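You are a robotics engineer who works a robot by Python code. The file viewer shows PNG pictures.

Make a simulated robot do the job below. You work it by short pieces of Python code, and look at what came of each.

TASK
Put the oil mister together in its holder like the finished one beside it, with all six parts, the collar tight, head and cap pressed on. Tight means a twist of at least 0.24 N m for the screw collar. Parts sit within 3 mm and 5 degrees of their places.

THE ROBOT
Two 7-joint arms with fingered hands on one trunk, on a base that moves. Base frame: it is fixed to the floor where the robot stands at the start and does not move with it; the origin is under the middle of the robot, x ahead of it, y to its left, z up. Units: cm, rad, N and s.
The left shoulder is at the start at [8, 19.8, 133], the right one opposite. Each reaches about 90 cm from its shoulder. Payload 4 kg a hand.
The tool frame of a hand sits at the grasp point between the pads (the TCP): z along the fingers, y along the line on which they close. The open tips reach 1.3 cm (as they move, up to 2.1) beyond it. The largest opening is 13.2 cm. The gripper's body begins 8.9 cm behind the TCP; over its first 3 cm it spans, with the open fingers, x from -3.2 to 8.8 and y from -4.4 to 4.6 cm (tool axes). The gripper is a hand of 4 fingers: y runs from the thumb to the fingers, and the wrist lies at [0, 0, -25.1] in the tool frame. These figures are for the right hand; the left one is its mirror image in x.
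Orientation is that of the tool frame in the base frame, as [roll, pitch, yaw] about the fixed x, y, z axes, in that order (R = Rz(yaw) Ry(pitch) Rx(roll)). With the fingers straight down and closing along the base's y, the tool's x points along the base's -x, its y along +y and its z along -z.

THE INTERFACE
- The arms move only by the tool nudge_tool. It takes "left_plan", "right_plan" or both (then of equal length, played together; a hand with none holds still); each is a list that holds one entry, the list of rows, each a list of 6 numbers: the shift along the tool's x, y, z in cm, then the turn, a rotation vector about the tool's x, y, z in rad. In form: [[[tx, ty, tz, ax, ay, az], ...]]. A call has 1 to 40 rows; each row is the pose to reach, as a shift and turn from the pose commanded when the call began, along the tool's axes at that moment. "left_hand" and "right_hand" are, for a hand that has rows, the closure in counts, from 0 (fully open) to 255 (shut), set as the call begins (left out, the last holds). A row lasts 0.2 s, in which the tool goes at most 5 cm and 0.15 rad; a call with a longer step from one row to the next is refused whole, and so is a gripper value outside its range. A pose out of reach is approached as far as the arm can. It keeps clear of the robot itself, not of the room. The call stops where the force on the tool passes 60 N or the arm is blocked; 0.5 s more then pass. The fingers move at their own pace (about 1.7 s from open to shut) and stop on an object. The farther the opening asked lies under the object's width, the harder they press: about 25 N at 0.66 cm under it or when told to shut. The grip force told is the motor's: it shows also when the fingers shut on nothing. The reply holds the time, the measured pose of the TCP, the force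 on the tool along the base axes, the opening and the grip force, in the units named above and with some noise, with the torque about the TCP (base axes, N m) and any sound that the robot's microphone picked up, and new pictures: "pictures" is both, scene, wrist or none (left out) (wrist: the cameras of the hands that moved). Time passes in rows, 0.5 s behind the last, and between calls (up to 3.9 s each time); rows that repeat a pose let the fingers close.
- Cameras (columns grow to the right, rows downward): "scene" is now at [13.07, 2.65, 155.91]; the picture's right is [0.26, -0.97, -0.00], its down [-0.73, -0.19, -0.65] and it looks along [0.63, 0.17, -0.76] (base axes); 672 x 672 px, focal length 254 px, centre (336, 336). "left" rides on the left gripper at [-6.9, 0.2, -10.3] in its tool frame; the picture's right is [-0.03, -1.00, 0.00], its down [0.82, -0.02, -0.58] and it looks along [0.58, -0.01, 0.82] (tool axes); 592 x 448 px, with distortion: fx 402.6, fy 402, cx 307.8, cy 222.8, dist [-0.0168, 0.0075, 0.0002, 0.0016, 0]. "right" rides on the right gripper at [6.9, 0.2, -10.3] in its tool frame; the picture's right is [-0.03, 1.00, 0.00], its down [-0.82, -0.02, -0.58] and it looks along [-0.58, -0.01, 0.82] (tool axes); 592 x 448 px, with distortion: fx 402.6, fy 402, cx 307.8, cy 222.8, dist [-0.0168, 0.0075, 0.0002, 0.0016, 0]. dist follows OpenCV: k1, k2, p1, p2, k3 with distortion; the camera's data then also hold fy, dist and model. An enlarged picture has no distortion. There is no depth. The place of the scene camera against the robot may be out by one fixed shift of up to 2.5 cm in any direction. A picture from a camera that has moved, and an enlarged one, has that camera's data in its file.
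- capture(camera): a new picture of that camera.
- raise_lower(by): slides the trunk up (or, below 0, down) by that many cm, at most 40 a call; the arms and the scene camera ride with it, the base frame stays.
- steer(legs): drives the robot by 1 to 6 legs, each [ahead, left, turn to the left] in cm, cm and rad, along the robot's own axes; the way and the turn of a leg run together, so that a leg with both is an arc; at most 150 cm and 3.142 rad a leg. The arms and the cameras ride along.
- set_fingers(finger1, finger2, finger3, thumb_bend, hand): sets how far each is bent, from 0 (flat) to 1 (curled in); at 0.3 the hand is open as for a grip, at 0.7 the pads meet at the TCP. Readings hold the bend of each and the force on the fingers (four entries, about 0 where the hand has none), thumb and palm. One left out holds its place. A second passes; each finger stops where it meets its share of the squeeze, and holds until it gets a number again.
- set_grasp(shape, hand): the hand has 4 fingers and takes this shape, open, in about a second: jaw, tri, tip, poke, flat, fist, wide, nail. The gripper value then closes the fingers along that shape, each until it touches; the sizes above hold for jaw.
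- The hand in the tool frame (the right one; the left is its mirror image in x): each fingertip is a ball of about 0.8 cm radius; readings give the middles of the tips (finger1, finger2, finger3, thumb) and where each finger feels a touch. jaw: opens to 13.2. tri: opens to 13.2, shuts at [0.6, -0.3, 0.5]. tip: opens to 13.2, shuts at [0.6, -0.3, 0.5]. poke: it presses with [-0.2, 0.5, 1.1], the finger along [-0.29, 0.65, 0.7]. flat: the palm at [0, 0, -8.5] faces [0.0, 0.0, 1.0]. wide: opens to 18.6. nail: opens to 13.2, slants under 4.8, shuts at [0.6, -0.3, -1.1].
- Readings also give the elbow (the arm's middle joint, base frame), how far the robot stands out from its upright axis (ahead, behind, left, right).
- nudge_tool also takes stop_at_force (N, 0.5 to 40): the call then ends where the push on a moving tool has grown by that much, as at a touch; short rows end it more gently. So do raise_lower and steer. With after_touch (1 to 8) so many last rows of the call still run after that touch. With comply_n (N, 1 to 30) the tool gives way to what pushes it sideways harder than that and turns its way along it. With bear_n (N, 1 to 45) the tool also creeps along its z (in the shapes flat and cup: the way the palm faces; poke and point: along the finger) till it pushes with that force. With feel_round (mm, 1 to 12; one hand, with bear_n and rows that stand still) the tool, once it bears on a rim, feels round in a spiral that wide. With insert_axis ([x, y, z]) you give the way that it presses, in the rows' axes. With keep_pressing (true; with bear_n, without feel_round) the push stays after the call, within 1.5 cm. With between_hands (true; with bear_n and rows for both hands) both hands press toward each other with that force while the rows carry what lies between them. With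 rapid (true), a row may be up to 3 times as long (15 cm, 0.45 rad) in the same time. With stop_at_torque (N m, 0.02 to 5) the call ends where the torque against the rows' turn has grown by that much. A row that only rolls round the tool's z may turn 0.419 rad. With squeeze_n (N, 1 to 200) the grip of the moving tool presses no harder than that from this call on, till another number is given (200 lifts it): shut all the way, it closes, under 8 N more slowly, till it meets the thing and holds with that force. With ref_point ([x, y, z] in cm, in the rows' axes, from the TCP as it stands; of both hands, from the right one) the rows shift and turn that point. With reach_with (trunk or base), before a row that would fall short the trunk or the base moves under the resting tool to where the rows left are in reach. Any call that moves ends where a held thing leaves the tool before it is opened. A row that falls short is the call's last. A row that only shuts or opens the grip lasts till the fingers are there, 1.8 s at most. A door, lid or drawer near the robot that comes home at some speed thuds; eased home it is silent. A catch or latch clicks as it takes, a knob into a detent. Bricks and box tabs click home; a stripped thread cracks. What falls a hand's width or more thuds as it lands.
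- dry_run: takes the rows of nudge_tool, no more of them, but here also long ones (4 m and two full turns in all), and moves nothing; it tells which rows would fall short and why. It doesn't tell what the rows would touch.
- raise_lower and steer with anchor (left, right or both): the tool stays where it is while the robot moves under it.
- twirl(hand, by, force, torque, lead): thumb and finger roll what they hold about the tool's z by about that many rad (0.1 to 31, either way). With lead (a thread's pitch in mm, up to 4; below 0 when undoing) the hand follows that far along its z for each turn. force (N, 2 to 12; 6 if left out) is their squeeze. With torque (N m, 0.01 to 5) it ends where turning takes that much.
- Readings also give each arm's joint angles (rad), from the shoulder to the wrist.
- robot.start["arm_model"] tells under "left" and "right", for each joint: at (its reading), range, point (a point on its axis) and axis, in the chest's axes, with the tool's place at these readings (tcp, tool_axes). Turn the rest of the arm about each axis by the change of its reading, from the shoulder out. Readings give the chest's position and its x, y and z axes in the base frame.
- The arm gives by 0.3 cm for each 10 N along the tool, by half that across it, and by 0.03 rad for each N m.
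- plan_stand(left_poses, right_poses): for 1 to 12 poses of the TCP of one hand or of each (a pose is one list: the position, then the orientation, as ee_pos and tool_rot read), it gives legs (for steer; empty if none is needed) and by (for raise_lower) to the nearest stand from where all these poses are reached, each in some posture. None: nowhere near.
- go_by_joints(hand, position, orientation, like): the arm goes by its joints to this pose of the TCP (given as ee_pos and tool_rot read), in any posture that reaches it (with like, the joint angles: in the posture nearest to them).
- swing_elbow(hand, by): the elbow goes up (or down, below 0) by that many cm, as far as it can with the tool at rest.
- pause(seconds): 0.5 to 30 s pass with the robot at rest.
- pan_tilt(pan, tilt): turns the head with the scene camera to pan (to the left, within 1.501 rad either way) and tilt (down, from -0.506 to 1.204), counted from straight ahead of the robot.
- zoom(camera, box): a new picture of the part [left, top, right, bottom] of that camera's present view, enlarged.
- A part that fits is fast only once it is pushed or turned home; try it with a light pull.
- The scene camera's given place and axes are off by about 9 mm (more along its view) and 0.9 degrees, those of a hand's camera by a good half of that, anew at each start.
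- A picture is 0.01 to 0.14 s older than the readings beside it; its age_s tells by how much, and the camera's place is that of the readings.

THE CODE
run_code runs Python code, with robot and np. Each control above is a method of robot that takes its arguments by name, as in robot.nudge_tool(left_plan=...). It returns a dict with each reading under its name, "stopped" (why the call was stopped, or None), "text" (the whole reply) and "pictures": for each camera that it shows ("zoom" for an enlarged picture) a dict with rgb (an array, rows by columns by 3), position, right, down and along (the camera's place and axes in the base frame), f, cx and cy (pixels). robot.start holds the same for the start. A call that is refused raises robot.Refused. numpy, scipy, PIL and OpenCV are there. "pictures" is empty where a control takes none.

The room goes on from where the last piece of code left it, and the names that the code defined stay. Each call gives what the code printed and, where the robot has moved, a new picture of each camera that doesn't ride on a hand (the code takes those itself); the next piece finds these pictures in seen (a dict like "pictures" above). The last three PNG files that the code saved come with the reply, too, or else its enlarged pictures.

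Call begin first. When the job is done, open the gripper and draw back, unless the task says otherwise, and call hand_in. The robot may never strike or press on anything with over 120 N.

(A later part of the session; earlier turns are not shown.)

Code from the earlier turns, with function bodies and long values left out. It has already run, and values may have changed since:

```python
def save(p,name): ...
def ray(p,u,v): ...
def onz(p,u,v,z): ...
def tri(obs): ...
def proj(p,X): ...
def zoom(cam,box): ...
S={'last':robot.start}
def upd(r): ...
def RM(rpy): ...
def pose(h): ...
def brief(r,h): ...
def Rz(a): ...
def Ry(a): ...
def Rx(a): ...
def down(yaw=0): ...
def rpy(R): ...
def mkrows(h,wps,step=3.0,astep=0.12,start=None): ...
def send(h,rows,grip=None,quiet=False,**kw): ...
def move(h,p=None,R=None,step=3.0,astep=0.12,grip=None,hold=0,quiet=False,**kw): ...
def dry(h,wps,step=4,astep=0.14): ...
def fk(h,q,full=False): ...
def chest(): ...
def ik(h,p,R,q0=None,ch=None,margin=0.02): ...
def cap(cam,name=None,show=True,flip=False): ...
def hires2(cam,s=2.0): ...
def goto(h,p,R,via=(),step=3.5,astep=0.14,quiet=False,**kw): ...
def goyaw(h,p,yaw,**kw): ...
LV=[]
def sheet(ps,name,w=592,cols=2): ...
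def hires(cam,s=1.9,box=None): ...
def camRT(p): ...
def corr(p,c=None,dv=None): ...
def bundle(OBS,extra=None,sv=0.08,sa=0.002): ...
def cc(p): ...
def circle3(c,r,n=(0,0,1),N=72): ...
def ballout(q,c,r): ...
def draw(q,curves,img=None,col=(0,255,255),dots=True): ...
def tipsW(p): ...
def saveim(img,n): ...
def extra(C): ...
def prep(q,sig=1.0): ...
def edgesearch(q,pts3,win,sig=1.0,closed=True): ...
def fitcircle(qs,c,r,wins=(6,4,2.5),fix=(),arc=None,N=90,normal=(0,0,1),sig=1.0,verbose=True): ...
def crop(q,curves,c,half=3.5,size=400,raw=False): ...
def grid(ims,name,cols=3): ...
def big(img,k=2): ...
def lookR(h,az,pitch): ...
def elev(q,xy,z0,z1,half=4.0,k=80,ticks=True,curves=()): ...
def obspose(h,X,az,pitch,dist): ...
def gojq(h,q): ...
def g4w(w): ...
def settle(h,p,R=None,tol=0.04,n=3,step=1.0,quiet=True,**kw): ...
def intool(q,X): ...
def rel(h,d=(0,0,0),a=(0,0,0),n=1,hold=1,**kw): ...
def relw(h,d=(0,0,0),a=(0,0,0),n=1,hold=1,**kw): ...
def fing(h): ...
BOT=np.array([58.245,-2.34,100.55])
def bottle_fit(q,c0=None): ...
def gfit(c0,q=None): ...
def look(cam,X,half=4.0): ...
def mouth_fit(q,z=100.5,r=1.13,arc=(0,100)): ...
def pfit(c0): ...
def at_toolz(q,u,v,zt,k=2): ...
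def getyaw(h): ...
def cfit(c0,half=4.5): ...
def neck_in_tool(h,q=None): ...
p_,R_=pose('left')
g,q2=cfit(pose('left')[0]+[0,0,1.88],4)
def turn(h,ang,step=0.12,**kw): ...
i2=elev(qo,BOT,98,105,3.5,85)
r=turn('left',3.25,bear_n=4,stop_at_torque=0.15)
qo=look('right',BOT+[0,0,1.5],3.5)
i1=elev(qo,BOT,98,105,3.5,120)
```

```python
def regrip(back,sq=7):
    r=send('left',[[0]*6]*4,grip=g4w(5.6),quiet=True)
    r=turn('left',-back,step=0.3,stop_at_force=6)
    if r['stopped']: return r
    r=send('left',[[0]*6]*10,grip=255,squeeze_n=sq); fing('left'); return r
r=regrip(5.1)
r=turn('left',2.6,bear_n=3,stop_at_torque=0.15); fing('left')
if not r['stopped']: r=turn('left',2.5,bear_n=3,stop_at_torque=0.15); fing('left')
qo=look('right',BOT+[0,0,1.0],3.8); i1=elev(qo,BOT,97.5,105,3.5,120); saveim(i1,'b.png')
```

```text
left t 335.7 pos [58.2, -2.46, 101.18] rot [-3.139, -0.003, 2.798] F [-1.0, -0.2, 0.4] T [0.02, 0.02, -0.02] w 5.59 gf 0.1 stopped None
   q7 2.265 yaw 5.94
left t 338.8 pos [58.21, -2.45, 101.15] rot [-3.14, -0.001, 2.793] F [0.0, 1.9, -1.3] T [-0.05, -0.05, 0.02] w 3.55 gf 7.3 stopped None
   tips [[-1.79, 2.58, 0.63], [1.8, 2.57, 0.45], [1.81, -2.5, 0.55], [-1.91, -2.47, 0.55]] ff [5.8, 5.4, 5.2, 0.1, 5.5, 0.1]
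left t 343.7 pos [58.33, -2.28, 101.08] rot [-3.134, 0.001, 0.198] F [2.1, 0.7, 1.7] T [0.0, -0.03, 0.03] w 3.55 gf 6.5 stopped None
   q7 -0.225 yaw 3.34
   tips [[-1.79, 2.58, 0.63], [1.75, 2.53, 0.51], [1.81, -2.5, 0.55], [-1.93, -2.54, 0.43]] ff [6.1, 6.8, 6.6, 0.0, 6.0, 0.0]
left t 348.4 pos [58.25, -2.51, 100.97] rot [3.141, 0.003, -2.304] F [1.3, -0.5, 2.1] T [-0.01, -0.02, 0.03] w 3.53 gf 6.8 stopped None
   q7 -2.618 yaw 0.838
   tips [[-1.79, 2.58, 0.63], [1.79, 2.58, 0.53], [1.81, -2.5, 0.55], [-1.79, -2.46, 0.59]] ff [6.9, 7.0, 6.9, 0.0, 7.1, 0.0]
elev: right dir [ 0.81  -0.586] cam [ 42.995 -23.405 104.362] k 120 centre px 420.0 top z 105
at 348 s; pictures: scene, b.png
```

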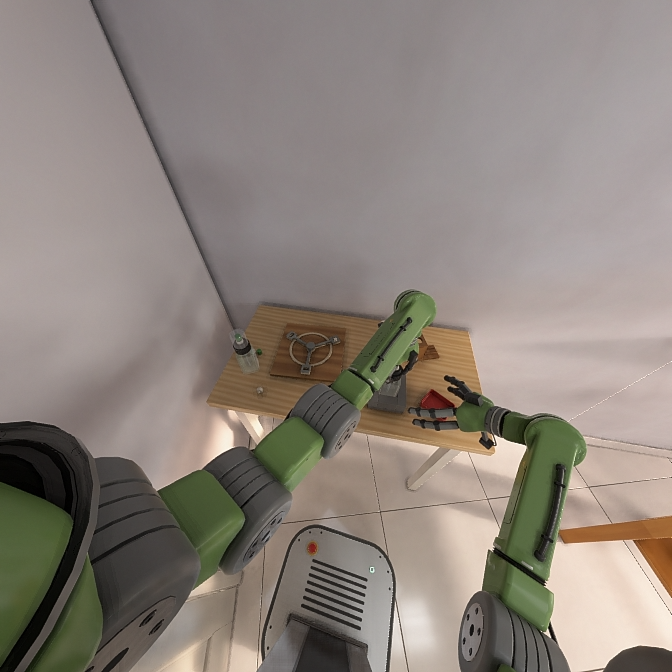

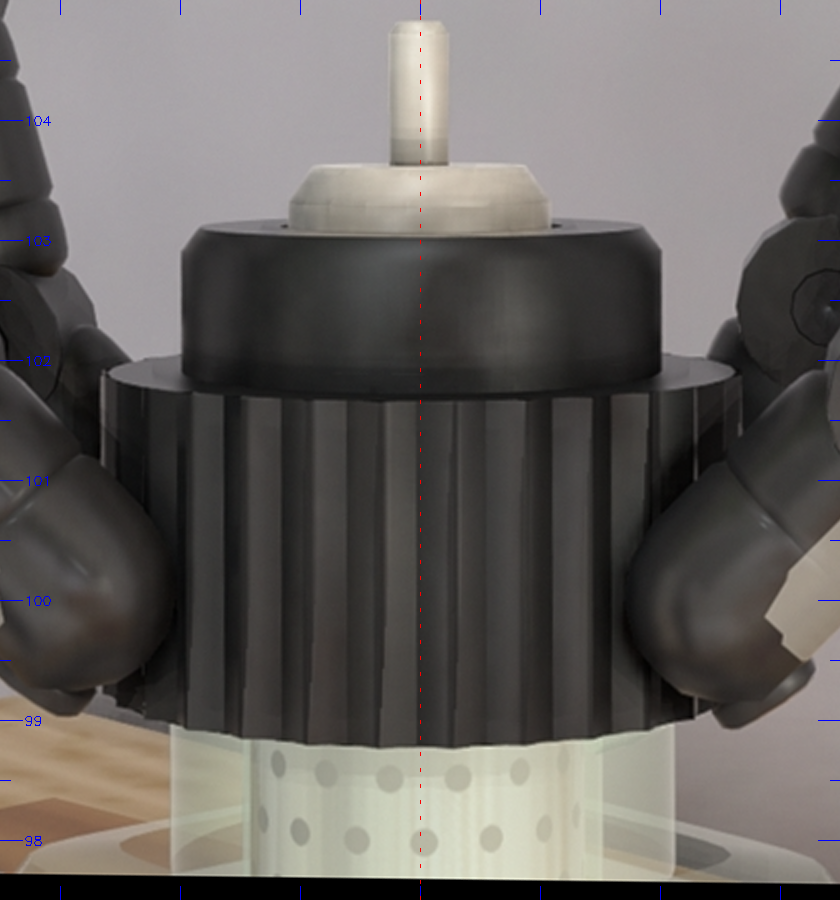

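```python
def regrip(back,sq=7,up=0.3):
    r=send('left',[[0]*6]*4,grip=g4w(5.6),quiet=True)
    if up: r=relw('left',(0,0,up),quiet=True)
    r=turn('left',-back,step=0.3,stop_at_force=6)
    if r['stopped']: return r
    r=send('left',[[0]*6]*10,grip=255,squeeze_n=sq); fing('left'); return r
h0=look('right',[57,-4,91],8); 
r=regrip(5.1,up=0.4)
r=turn('left',2.6,bear_n=3,stop_at_torque=0.15); fing('left')
if not r['stopped']: r=turn('left',2.5,step=0.1,bear_n=3,stop_at_torque=0.15); fing('left')
qo=look('right',BOT+[0,0,1.0],3.8); i1=elev(qo,BOT,97.5,105,3.5,120); saveim(i1,'b.png')
saveim(big(h0['rgb'][::-1,::-1]),'a.png')
```

```text
left t 355.3 pos [58.27, -2.51, 101.24] rot [3.14, -0.002, 2.793] F [0.9, 0.2, 0.8] T [-0.01, -0.03, 0.02] w 5.55 gf 0.1 stopped None
   q7 2.265 yaw 5.935
left t 358.5 pos [58.28, -2.5, 101.21] rot [3.14, -0.004, 2.789] F [0.1, 0.4, 0.4] T [0.0, 0.0, 0.02] w 3.59 gf 6.8 stopped None
   tips [[-1.84, 2.61, 0.51], [1.78, 2.59, 0.54], [1.75, -2.66, 0.43], [-1.85, -2.43, 0.52]] ff [6.0, 5.9, 6.6, 0.1, 4.2, 0.0]
left t 363.4 pos [58.17, -2.37, 101.03] rot [-3.138, -0.003, 0.195] F [-1.0, 1.9, 2.2] T [-0.04, -0.02, 0.0] w 3.63 gf 7.2 stopped None
   q7 -0.225 yaw 3.337
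   tips [[-1.84, 2.61, 0.51], [1.78, 2.59, 0.54], [1.84, -2.82, 0.46], [-1.85, -2.43, 0.51]] ff [6.4, 7.3, 7.7, 0.1, 7.3, 0.1]
left t 368.9 pos [58.38, -2.47, 100.9] rot [3.139, 0.006, -2.309] F [0.2, 1.9, 3.3] T [-0.02, 0.06, 0.03] w 3.6 gf 7.0 stopped None
   q7 -2.623 yaw 0.833
   tips [[-1.84, 2.61, 0.51], [1.78, 2.59, 0.54], [1.81, -2.59, 0.57], [-1.76, -2.43, 0.48]] ff [7.8, 8.0, 7.6, 0.1, 7.1, 0.0]
elev: right dir [ 0.81  -0.587] cam [ 42.995 -23.385 104.382] k 120 centre px 420.0 top z 105
at 369 s; pictures: scene, b.png, a.png
```

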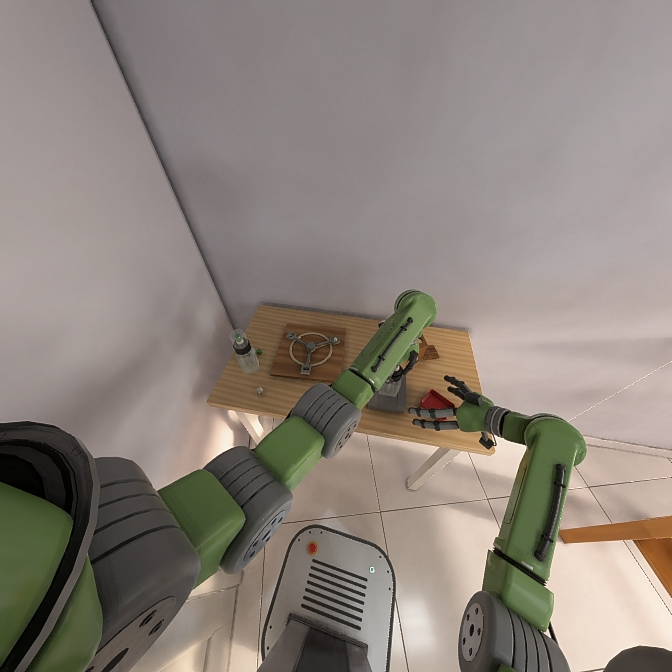

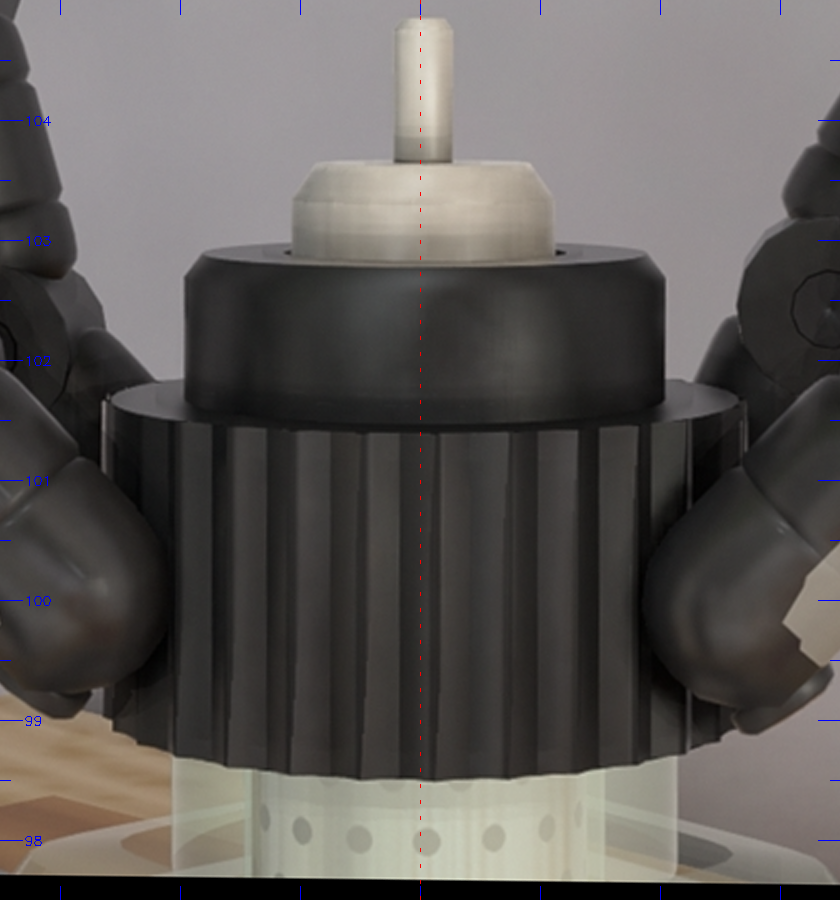

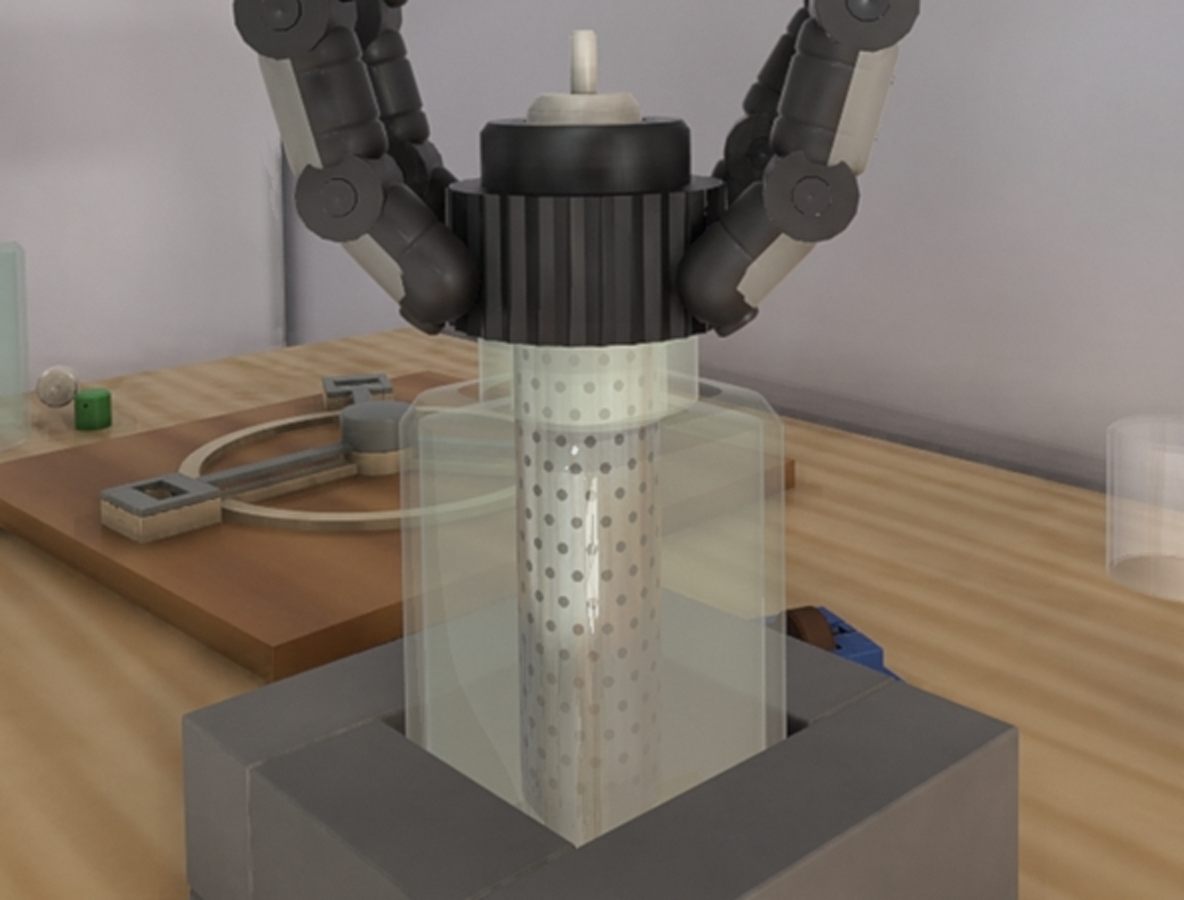

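```python
r=regrip(5.1,sq=12,up=0.4)
tot=0
for i in range(3):
    r=turn('left',1.5,step=0.06,bear_n=3,stop_at_torque=0.12); fing('left')
    if r['stopped']: break
r=upd(robot.pause(seconds=1.0)); brief(r,'left')
qo=look('right',BOT+[0,0,1.0],3.8); i1=elev(qo,BOT,97.5,105,3.5,120); saveim(i1,'b.png')
h1=look('right',[57,-4,91],8); saveim(big(h1['rgb'][::-1,::-1]),'a.png')
```

```text
left t 375.5 pos [58.31, -2.48, 101.19] rot [3.137, 0.001, 2.795] F [-0.4, 0.2, -1.0] T [0.02, 0.01, 0.0] w 5.59 gf 0.1 stopped None
   q7 2.264 yaw 5.937
left t 378.7 pos [58.32, -2.44, 101.15] rot [3.141, -0.003, 2.796] F [0.0, 0.0, -0.2] T [-0.02, 0.0, -0.01] w 3.63 gf 8.6 stopped None
   tips [[-1.79, 2.51, 0.44], [1.86, 2.67, 0.52], [1.83, -2.55, 0.58], [-1.96, -2.4, 0.47]] ff [7.0, 7.1, 7.4, 0.0, 5.5, 0.1]
left t 384.2 pos [58.17, -2.45, 100.96] rot [-3.14, 0.002, 1.296] F [-1.9, -0.4, 1.8] T [0.06, 0.02, 0.06] w 3.63 gf 11.9 stopped None
   q7 0.824 yaw 4.438
   tips [[-1.84, 2.42, 0.51], [1.86, 2.67, 0.52], [1.78, -2.51, 0.52], [-1.81, -2.46, 0.38]] ff [10.5, 11.2, 12.7, 0.1, 11.6, 0.0]
left t 389.6 pos [58.16, -2.39, 100.85] rot [-3.136, 0.0, -0.207] F [-0.9, 1.2, 3.0] T [-0.05, 0.02, 0.06] w 3.64 gf 12.2 stopped None
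   q7 -0.611 yaw 2.935
   tips [[-1.84, 2.42, 0.51], [1.86, 2.67, 0.52], [1.78, -2.51, 0.52], [-1.81, -2.46, 0.38]] ff [10.4, 11.9, 13.3, 0.0, 12.2, 0.1]
left t 392.9 pos [58.21, -2.39, 100.85] rot [-3.136, 0.005, -0.931] F [-0.6, 1.7, 0.2] T [0.06, 0.0, 0.0] w 3.64 gf 12.4 stopped stopped in row 13 (left hand): the torque grew by the amount asked; the commanded pose is now the measured one
   q7 -1.304 yaw 2.211
   tips [[-1.84, 2.42, 0.51], [1.86, 2.67, 0.52], [1.78, -2.51, 0.52], [-1.81, -2.46, 0.38]] ff [10.5, 11.9, 12.8, 0.0, 11.8, 0.1]
left t 393.9 pos [58.21, -2.39, 100.85] rot [-3.136, 0.005, -0.931] F [0.4, 1.0, -0.7] T [0.02, 0.0, 0.01] w 3.64 gf 12.2 stopped None
elev: right dir [ 0.81  -0.586] cam [ 43.015 -23.395 104.362] k 120 centre px 420.0 top z 105
at 394 s; pictures: scene, b.png, a.png
```

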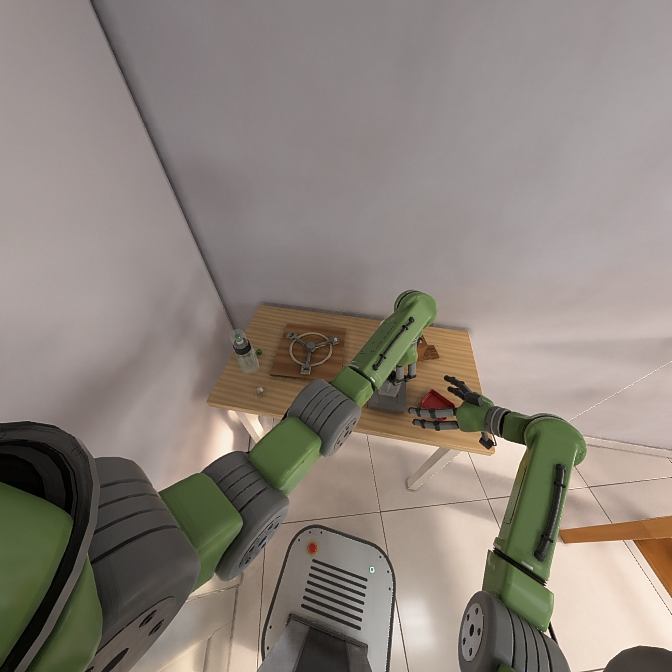

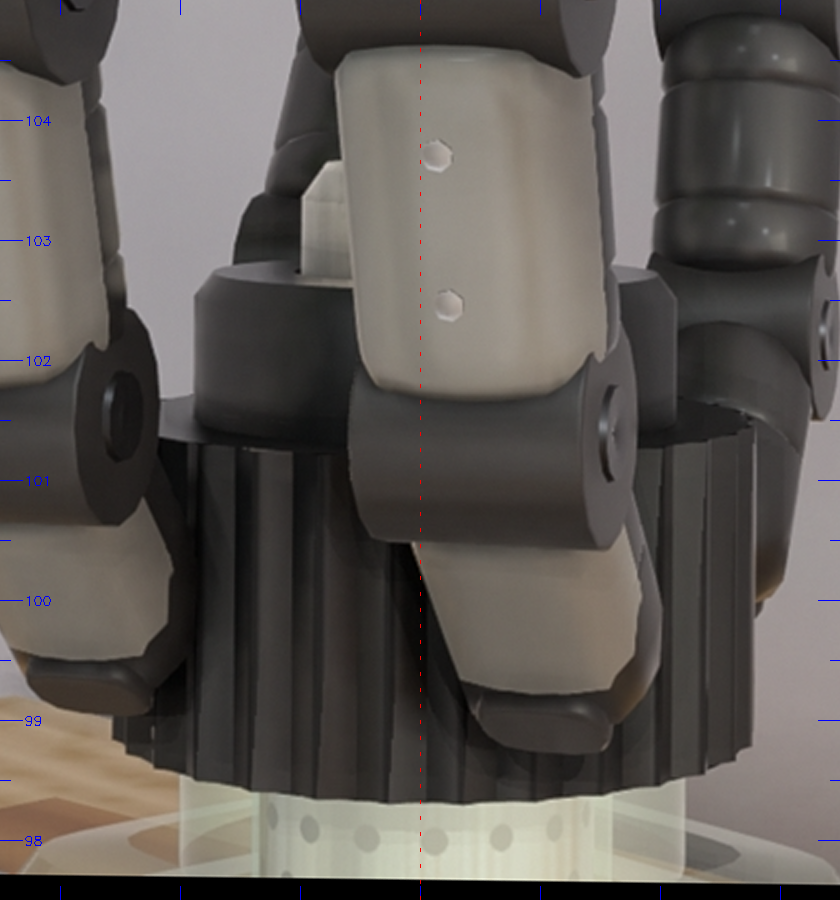

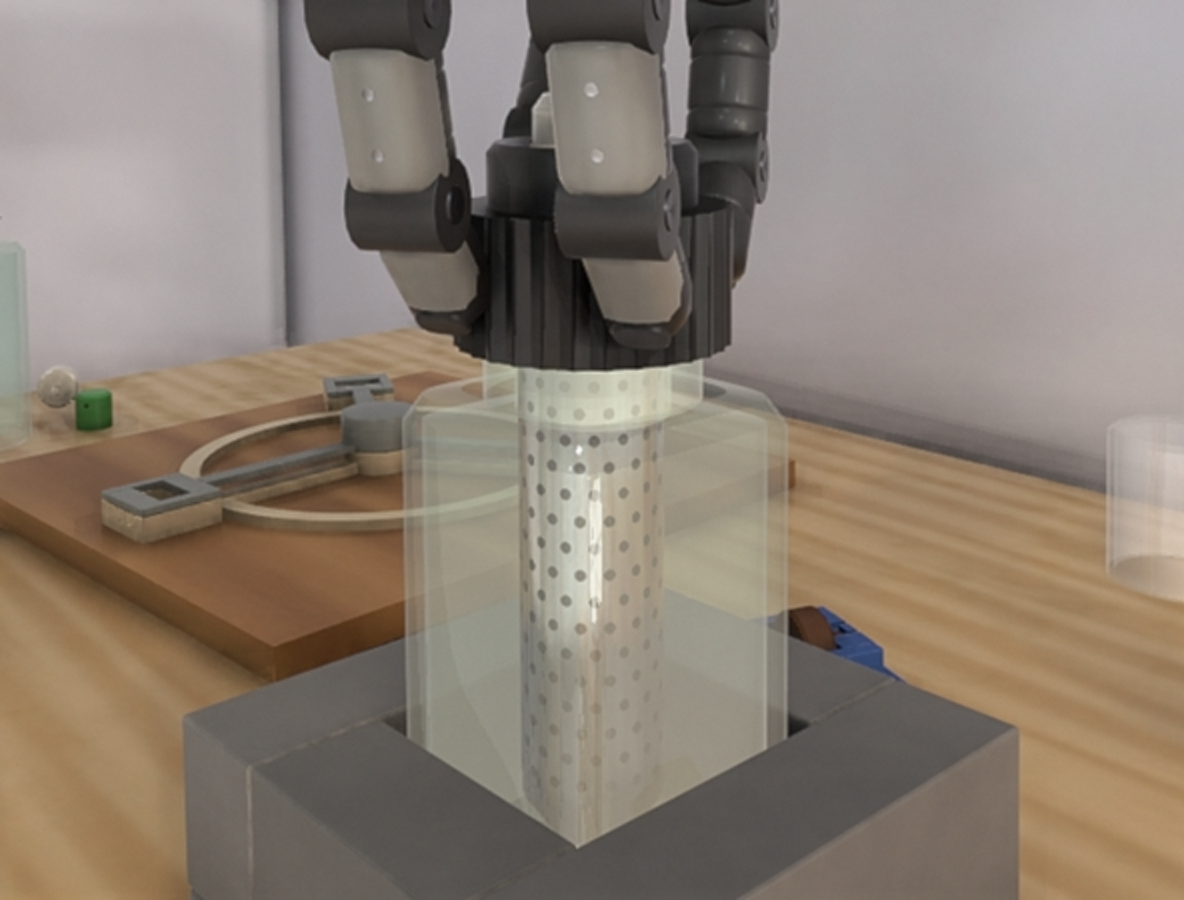

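```python
def tz(h,n=3):
    v=[S['last'][h+'_wrist_torque'][2]]
    for i in range(n-1): v.append(upd(robot.pause(seconds=0.5))[h+'_wrist_torque'][2])
    return float(np.mean(v)),v
for i in range(14):
    r=send('left',[[0,0,0,0,0,0.015],[0,0,0,0,0,0.03],[0,0,0,0,0,0.03]],quiet=True,stop_at_torque=0.3)
    t,v=tz('left'); print(i,round(getyaw('left'),3),round(t,3),v,r['stopped'],[l for l in r['text'].split('\n') if 'sound' in l or 'heard' in l])
    if t>0.2 or r['stopped']: break
h1=look('right',[57,-4,91],8); saveim(big(h1['rgb'][::-1,::-1]),'a.png')
```

```text
0 2.185 0.167 [0.17, 0.16, 0.17] None []
1 2.157 0.183 [0.16, 0.22, 0.17] None []
2 2.131 0.237 [0.25, 0.23, 0.23] None []
at 400 s; pictures: scene, a.png
```

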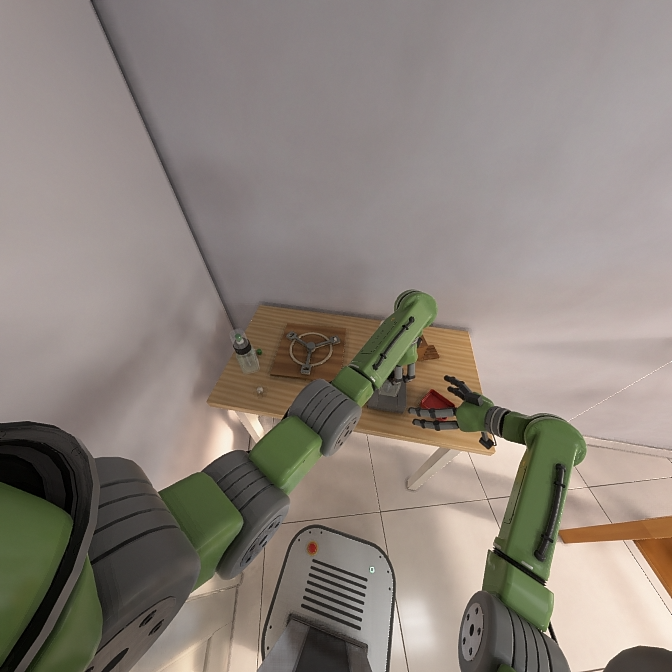

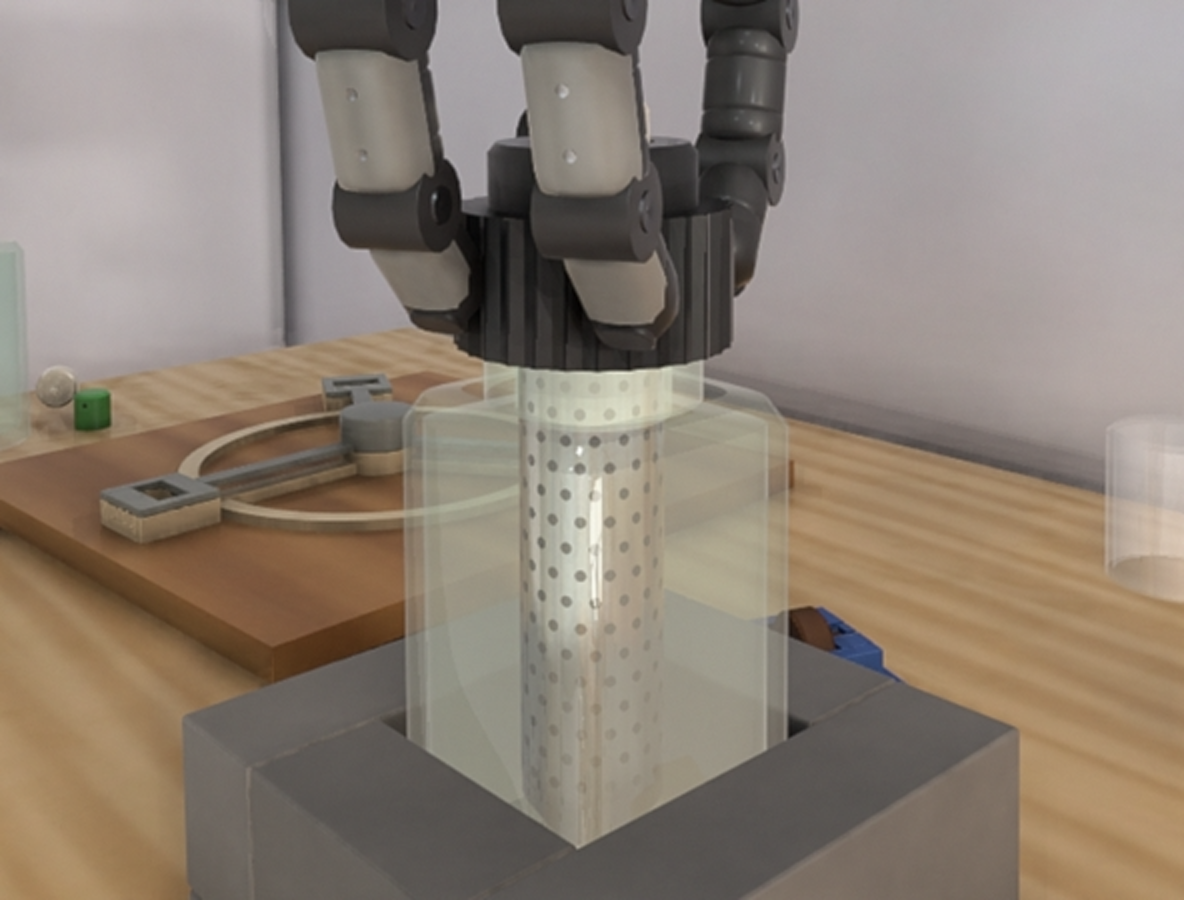

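```python
for i in range(8):
    r=send('left',[[0,0,0,0,0,0.013],[0,0,0,0,0,0.026],[0,0,0,0,0,0.026]],quiet=True,stop_at_torque=0.3)
    t,v=tz('left',4); print(i,round(getyaw('left'),3),round(t,3),v,r['stopped'],r['left_force'],[l for l in r['text'].split('\n') if 'sound' in l or 'heard' in l])
    if t>0.335 or r['stopped']: break
h1=look('right',[57,-4,91],8); saveim(big(h1['rgb'][::-1,::-1]),'a.png')
print(r['text'])
```

```text
0 2.104 0.242 [0.24, 0.26, 0.22, 0.25] None [-2.2, 2.4, 1.5] []
1 2.082 0.255 [0.26, 0.25, 0.27, 0.24] None [-0.7, 2.0, 1.8] []
2 2.056 0.283 [0.26, 0.28, 0.26, 0.33] None [-1.2, 2.1, -0.2] []
3 2.027 0.302 [0.29, 0.3, 0.31, 0.31] None [-0.9, 2.9, 0.7] []
4 2.006 0.305 [0.33, 0.3, 0.28, 0.31] None [-0.9, 2.5, 0.6] []
5 1.977 0.338 [0.32, 0.32, 0.33, 0.38] None [-1.5, 2.2, -0.2] []
time: 414.5
left_ee_pos: [58.33, -2.48, 101.02]
left_tool_rot: [-3.136, 0.008, -1.165]
left_force: [-1.5, 2.2, -0.2]
left_wrist_torque: [-0.04, 0.0, 0.32]
left_width: 3.63
left_grip_force: 11.9
left_shape: jaw
left_bend: [0.6, 0.59, 0.6, 0.59]
left_finger forces: [9.1, 12.4, 12.2, 0.1, 16.3, 0.0]
left_fingertips: [[-1.84, 2.42, 0.51], [1.77, 2.57, 0.48], [1.78, -2.51, 0.52], [-1.81, -2.46, 0.38]]
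left_touch: [[-1.52, 1.92, 0.48], [1.74, 2.14, 0.5], [1.47, -2.07, 0.53], [-1.53, -2.15, 0.31]]
left_joint angles: [-0.422, 0.471, 0.735, 0.576, 0.785, -2.231, -1.527]
left_elbow: [29.88, 9.95, 123.26]
right_ee_pos: [50.6, -13.31, 103.42]
right_tool_rot: [-3.134, 0.906, -2.186]
right_force: [0.8, -0.3, 0.2]
right_wrist_torque: [-0.04, -0.02, -0.03]
right_width: 13.14
right_grip_force: 0.1
right_shape: jaw
right_bend: [0.3, 0.3, 0.3, 0.3]
right_finger forces: [0.0, 0.0, 0.0, 0.0, 0.0, 0.1]
right_fingertips: [[1.77, 7.46, 0.48], [-1.83, 7.39, 0.68], [-1.85, -7.31, 0.53], [1.77, -7.4, 0.45]]
right_joint angles: [0.305, -0.588, 1.107, 1.33, 1.412, -1.81, -2.164]
right_elbow: [9.83, -20.38, 114.32]
left joints allow a turn about the tool's z of: [1.571, -4.712]
trunk travel left (down, up): [-81.9, 2.1]
robot x, y, heading: [-0.44, 0.04, 0.007]
stands out: [65.6, 27.5, 28.7, 34.7]
chest position: [-0.14, -0.13, 140.96]
chest axes: [[1.0, 0.0055, -0.0021], [-0.0055, 1.0, 0.0003], [0.0021, -0.0003, 1.0]]
head pan, tilt: [0.26, 0.86]
at 416 s; pictures: scene, a.png
```

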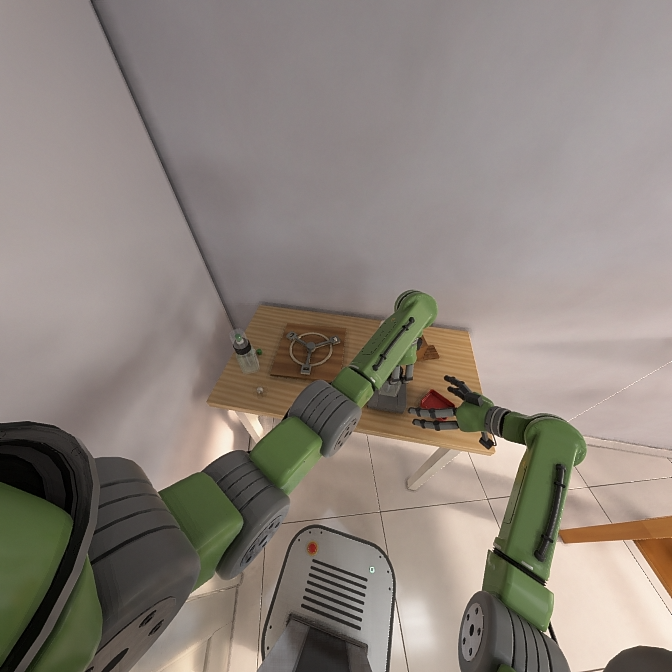

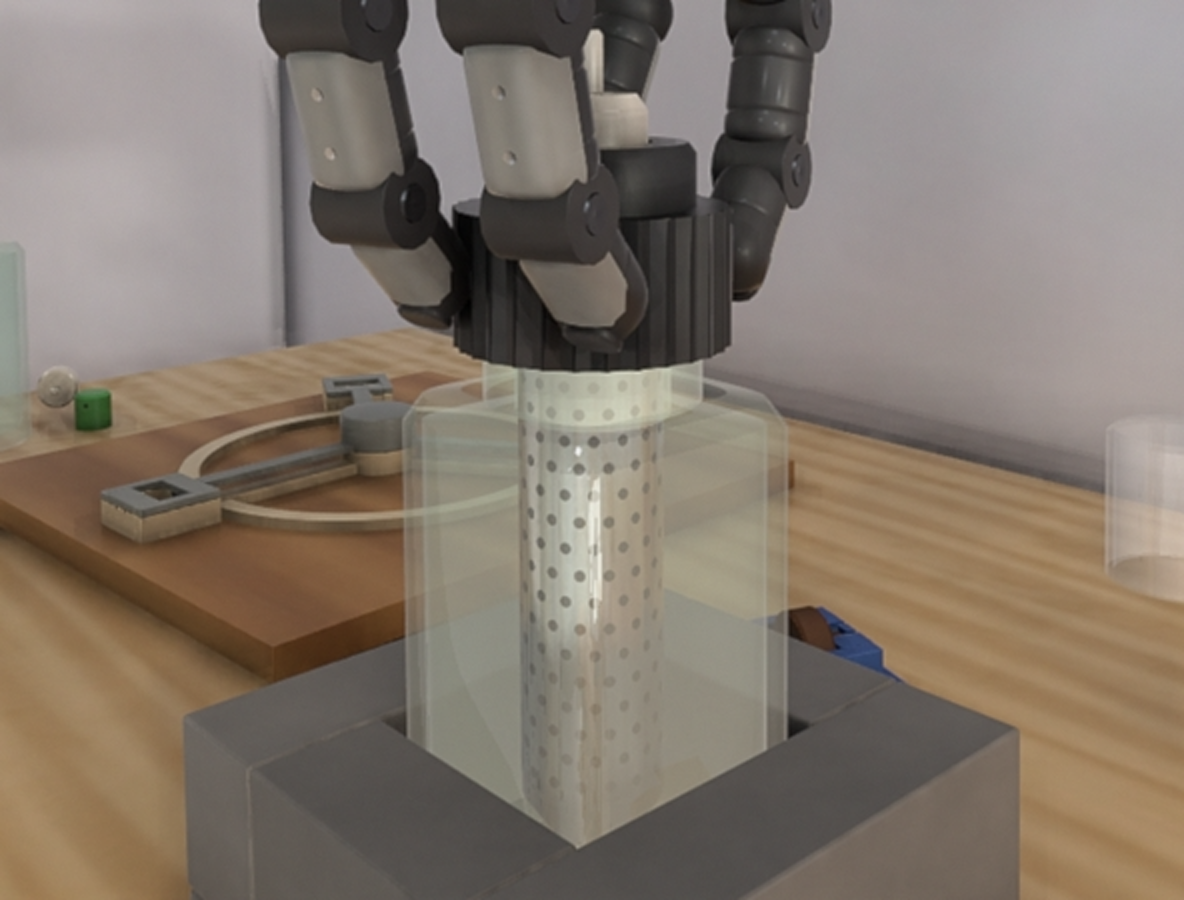

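```python
r=send('left',[[0,0,0,0,0,0.015],[0,0,0,0,0,0.03],[0,0,0,0,0,0.03]],quiet=True,stop_at_torque=0.3)
print(tz('left',8), getyaw('left'), r['stopped'])
r=send('left',[[0]*6]*5,grip=g4w(5.8))
print('zero',tz('left',6))
r=relw('left',(0,0,8),n=8,stop_at_force=5)
qo=look('right',BOT+[0,0,1.0],4.2); i1=elev(qo,BOT,97.5,105.5,3.5,120); saveim(i1,'b.png')
q=look('left',BOT+[0,0,1],4); saveim(big(q['rgb']),'a.png')
```

```text
(0.34125, [0.36, 0.36, 0.41, 0.29, 0.35, 0.31, 0.31, 0.34]) 1.9475926535897934 None
left t 422.6 pos [58.29, -2.43, 100.95] rot [-3.138, 0.006, -1.205] F [0.3, -0.1, 0.6] T [-0.02, -0.01, -0.02] w 5.86 gf 0.1 stopped None
zero (0.001666666666666667, [-0.02, -0.01, -0.01, 0.01, 0.04, 0.0])
left t 428.8 pos [58.25, -2.56, 108.91] rot [-3.138, 0.006, -1.205] F [0.4, -0.1, 0.4] T [-0.01, 0.0, 0.03] w 5.86 gf 0.0 stopped None
elev: right dir [ 0.811 -0.586] cam [ 43.015 -23.415 104.362] k 120 centre px 420.0 top z 105.5
at 429 s; pictures: scene, b.png, a.png
```

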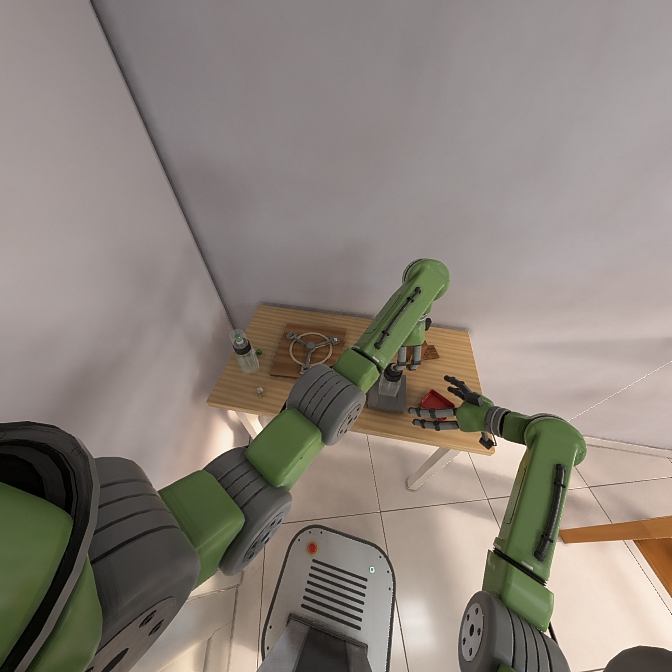

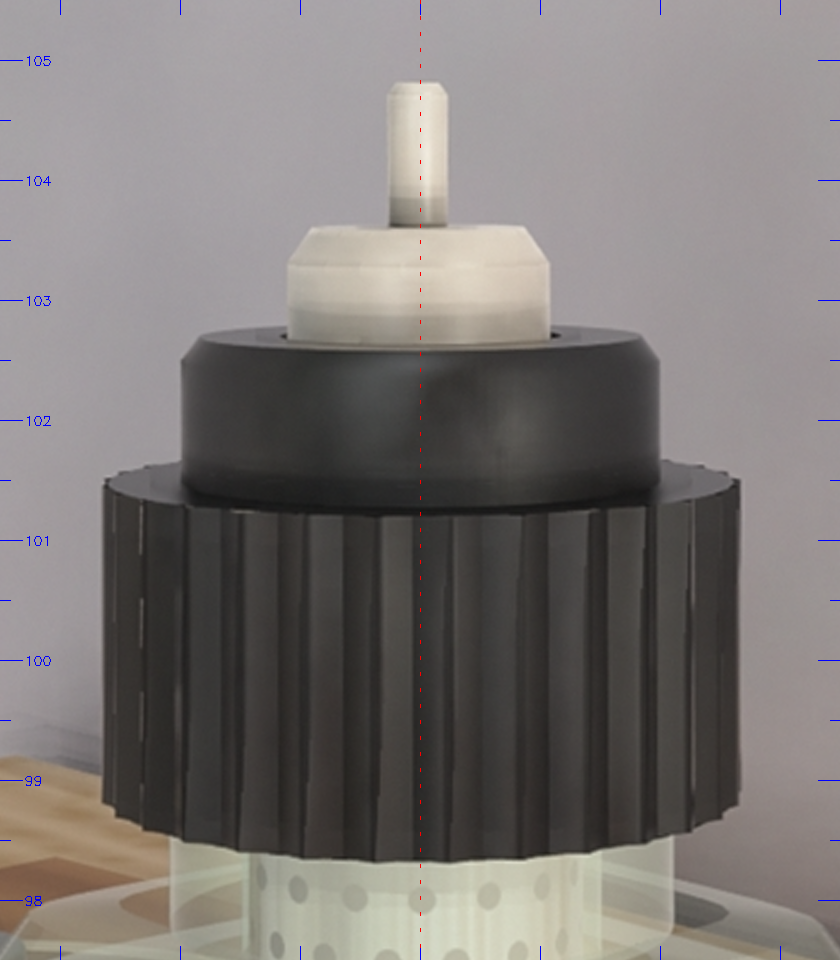

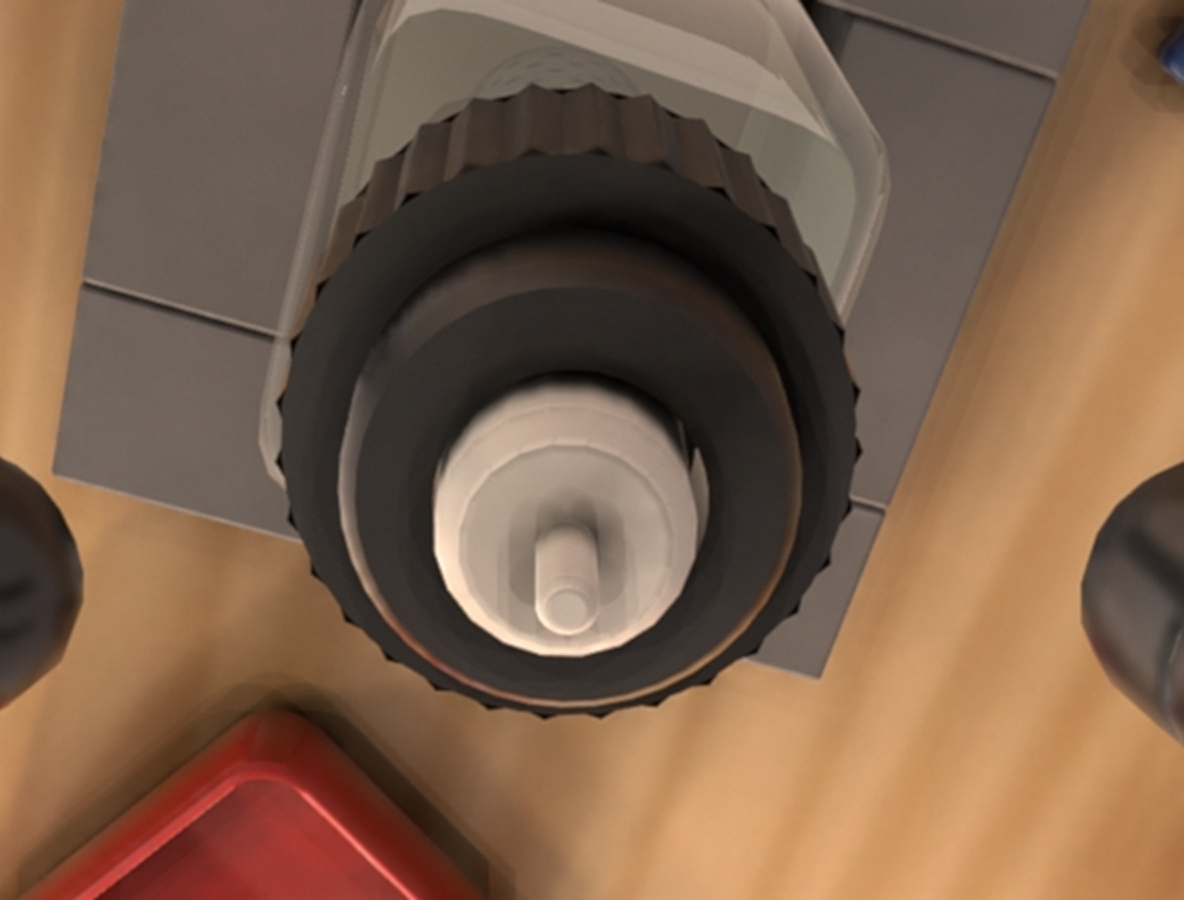

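```python
r=goyaw('left',(56,22,112),3.8)
r=goto('right',(47,-18,106),lookR('right',1.0,6))
r=upd(robot.steer(legs=[[7,0,0]])); brief(r,'left'); print(r['robot x, y, heading'])
HD=np.array([62.9,46.94,87.75])
Rh=down(5.56); HT=np.array([1.8,0.13,0.0])
r=goyaw('left',(67,40,110),5.56,grip=g4w(3.0))
r=goto('left',HD+[0,0,11]-Rh@(HT+[2.0,0,0]),Rh,step=1.5,stop_at_force=4)
upd(robot.pause(seconds=0.5))
qh=look('left',HD+[-1.5,0.5,0],5); saveim(big(qh['rgb']),'a.png')
```

```text
left t 432.1 pos [56.03, 22.15, 111.92] rot [3.141, -0.002, 0.656] F [0.2, 0.0, 0.0] T [-0.01, 0.03, 0.02] w 5.86 gf 0.0 stopped None
right t 433.1 pos [46.95, -18.05, 105.96] rot [-3.141, 0.857, -2.141] F [0.4, -0.4, -0.5] T [-0.01, 0.03, -0.02] w 13.14 gf 0.0 stopped None
left t 434.9 pos [63.4, 22.15, 111.79] rot [-3.137, 0.001, 0.655] F [0.3, -0.1, -0.1] T [-0.02, -0.07, 0.01] w 5.86 gf 0.0 stopped None
[6.8, -0.35, 0.01]
left t 438.4 pos [66.73, 40.07, 109.98] rot [-3.141, 0.006, 2.42] F [-0.2, 0.0, -0.3] T [-0.01, -0.03, 0.0] w 3.01 gf 0.1 stopped None
left t 444.4 pos [65.67, 44.26, 98.82] rot [3.139, -0.002, 2.418] F [-0.2, 0.1, 0.0] T [0.0, 0.03, 0.02] w 3.01 gf 0.0 stopped None
at 445 s; pictures: scene, a.png
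```

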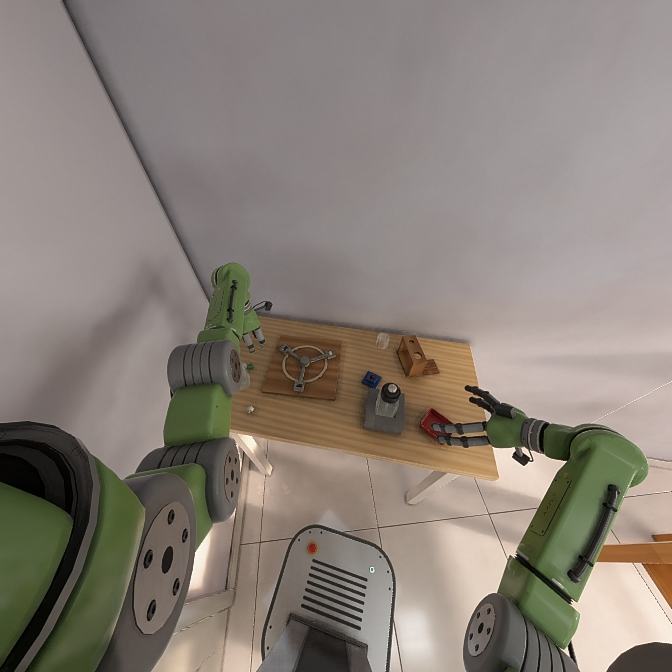

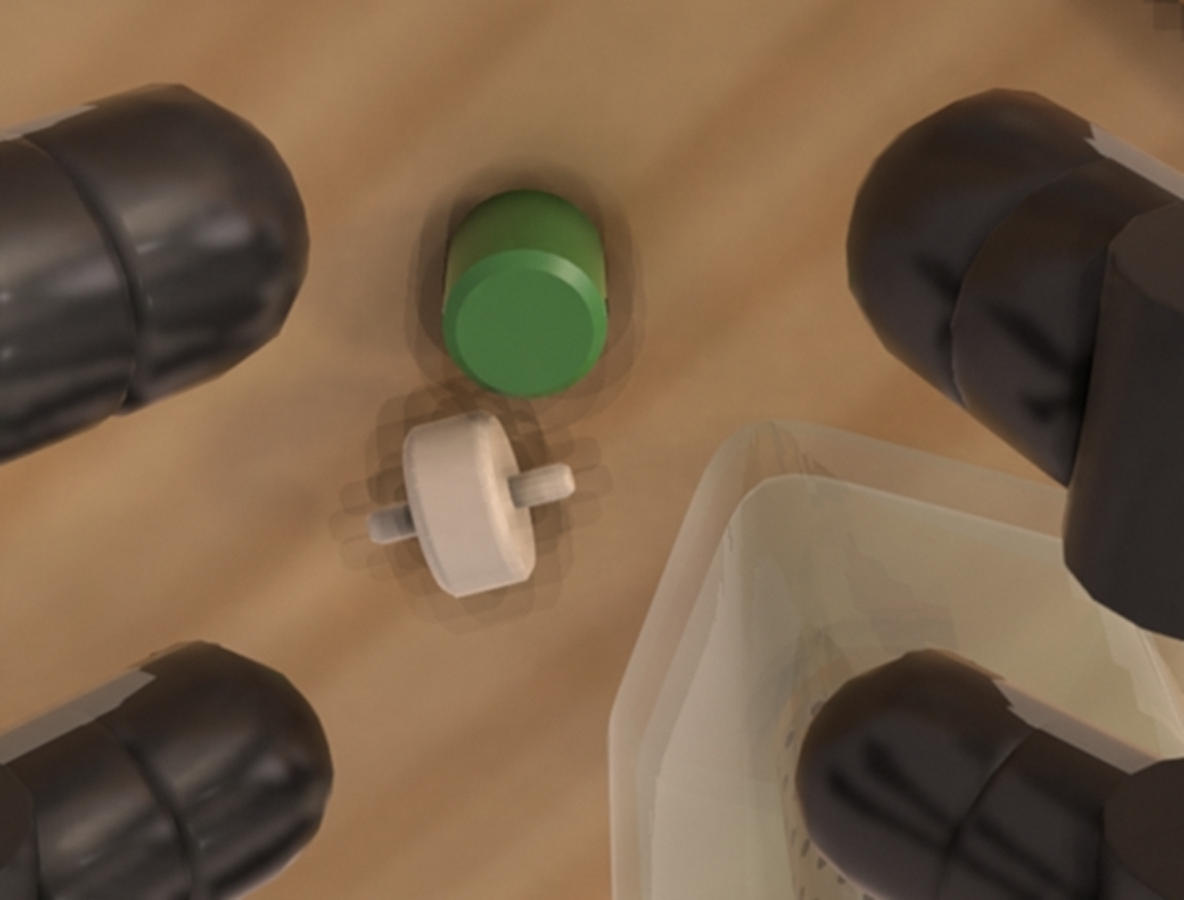

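```python
def hfit(q,c0):
    g=fitcircle([q],c0,0.875,fix=('r','z'),wins=(14,8,4,3),arc=(75,125)); return g
g=fitcircle([qh],onz(qh,525/2,327/2,87.8),0.72,fix=('z',),wins=(5,4,3)); print(intool(qh,g))
g0=intool(qh,g)
def T(u,v,z): return (intool(qh,onz(qh,u/2,v/2,z))-g0)[:2].round(2)
print('roller centre',T(470,505,87.85),'axle ends',T(372,527,87.85),T(573,480,87.85),'wheel near corners',T(405,435,88.0),T(485,412,88.0))
print('model bottom corner',T(765,420,86.1),'along face',T(1060,483,86.1),'top corner',T(610,740,95.3))
HD=g[:3].copy(); print(HD)
saveim(big(draw(qh,[circle3(g[:3],g[3]),circle3(g[:3]-[0,0,0.15],0.875),circle3(g[:3]-[0,0,1.78],0.875)])),'a.png')
```

```text
circle [62.998 47.043 87.8    0.746] med 0.31
[ 3.829  0.463 11.066]
roller centre [2.11 0.61] axle ends [2.42 1.73] [ 1.78 -0.55] wheel near corners [1.15 1.31] [0.85 0.43]
model bottom corner [ 1.92 -2.86] along face [ 2.74 -6.51] top corner [-0.09 -0.73]
[62.998 47.043 87.8  ]
at 445 s; pictures: a.png
```

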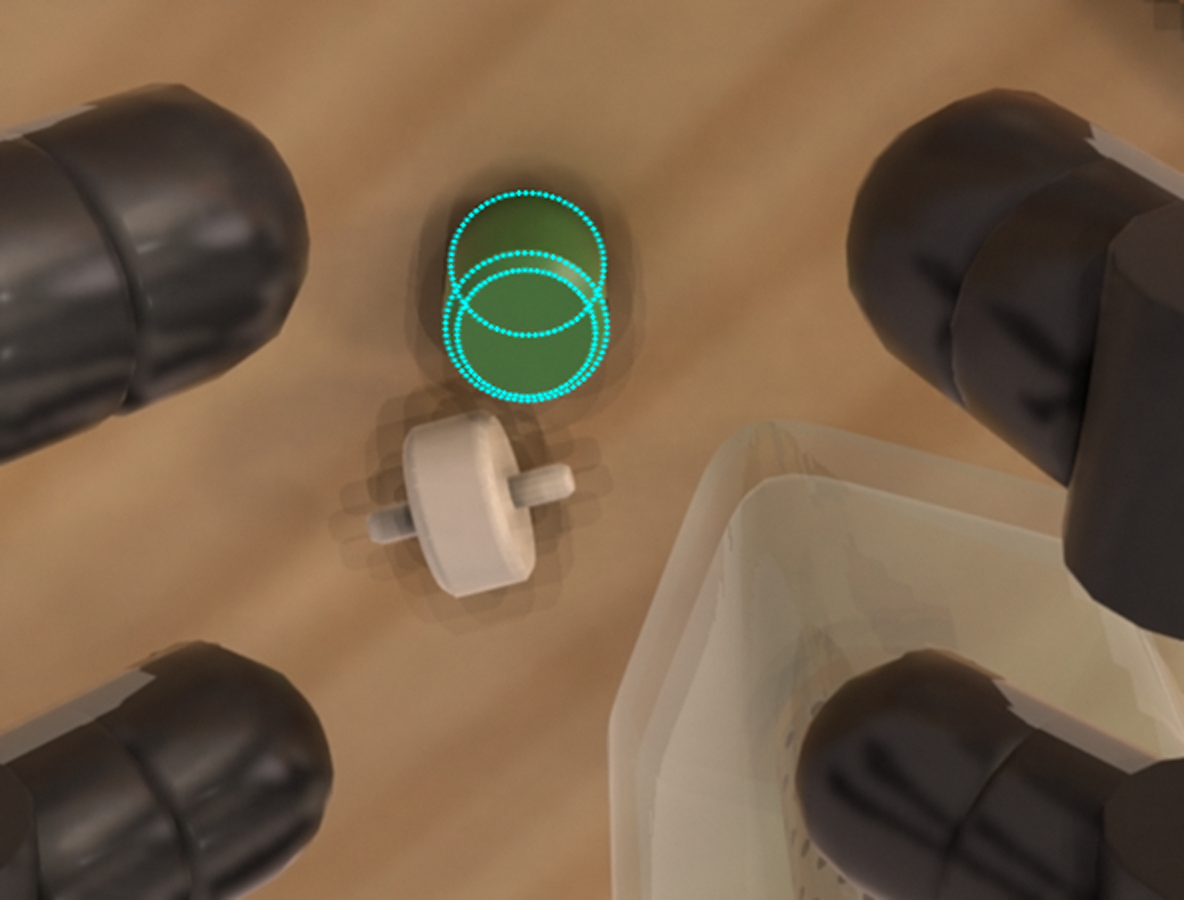

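```python
MH=np.array([56.13,47.09,103.2])
ims=[crop(corr(p),[],MH,2.2) for p in LV]
grid(ims,'a.png'); print([p['position'].round(0) for p in LV])
q=look('scene',MH,3); saveim(q['rgb'],'b.png')
```

```text
[array([ 55.,  20., 126.]), array([ 69.,  29., 126.]), array([ 51.,  29., 126.]), array([ 49.,  41., 129.]), array([ 65.,  48., 128.]), array([ 71.,  40., 126.])]
at 445 s; pictures: a.png, b.png
```

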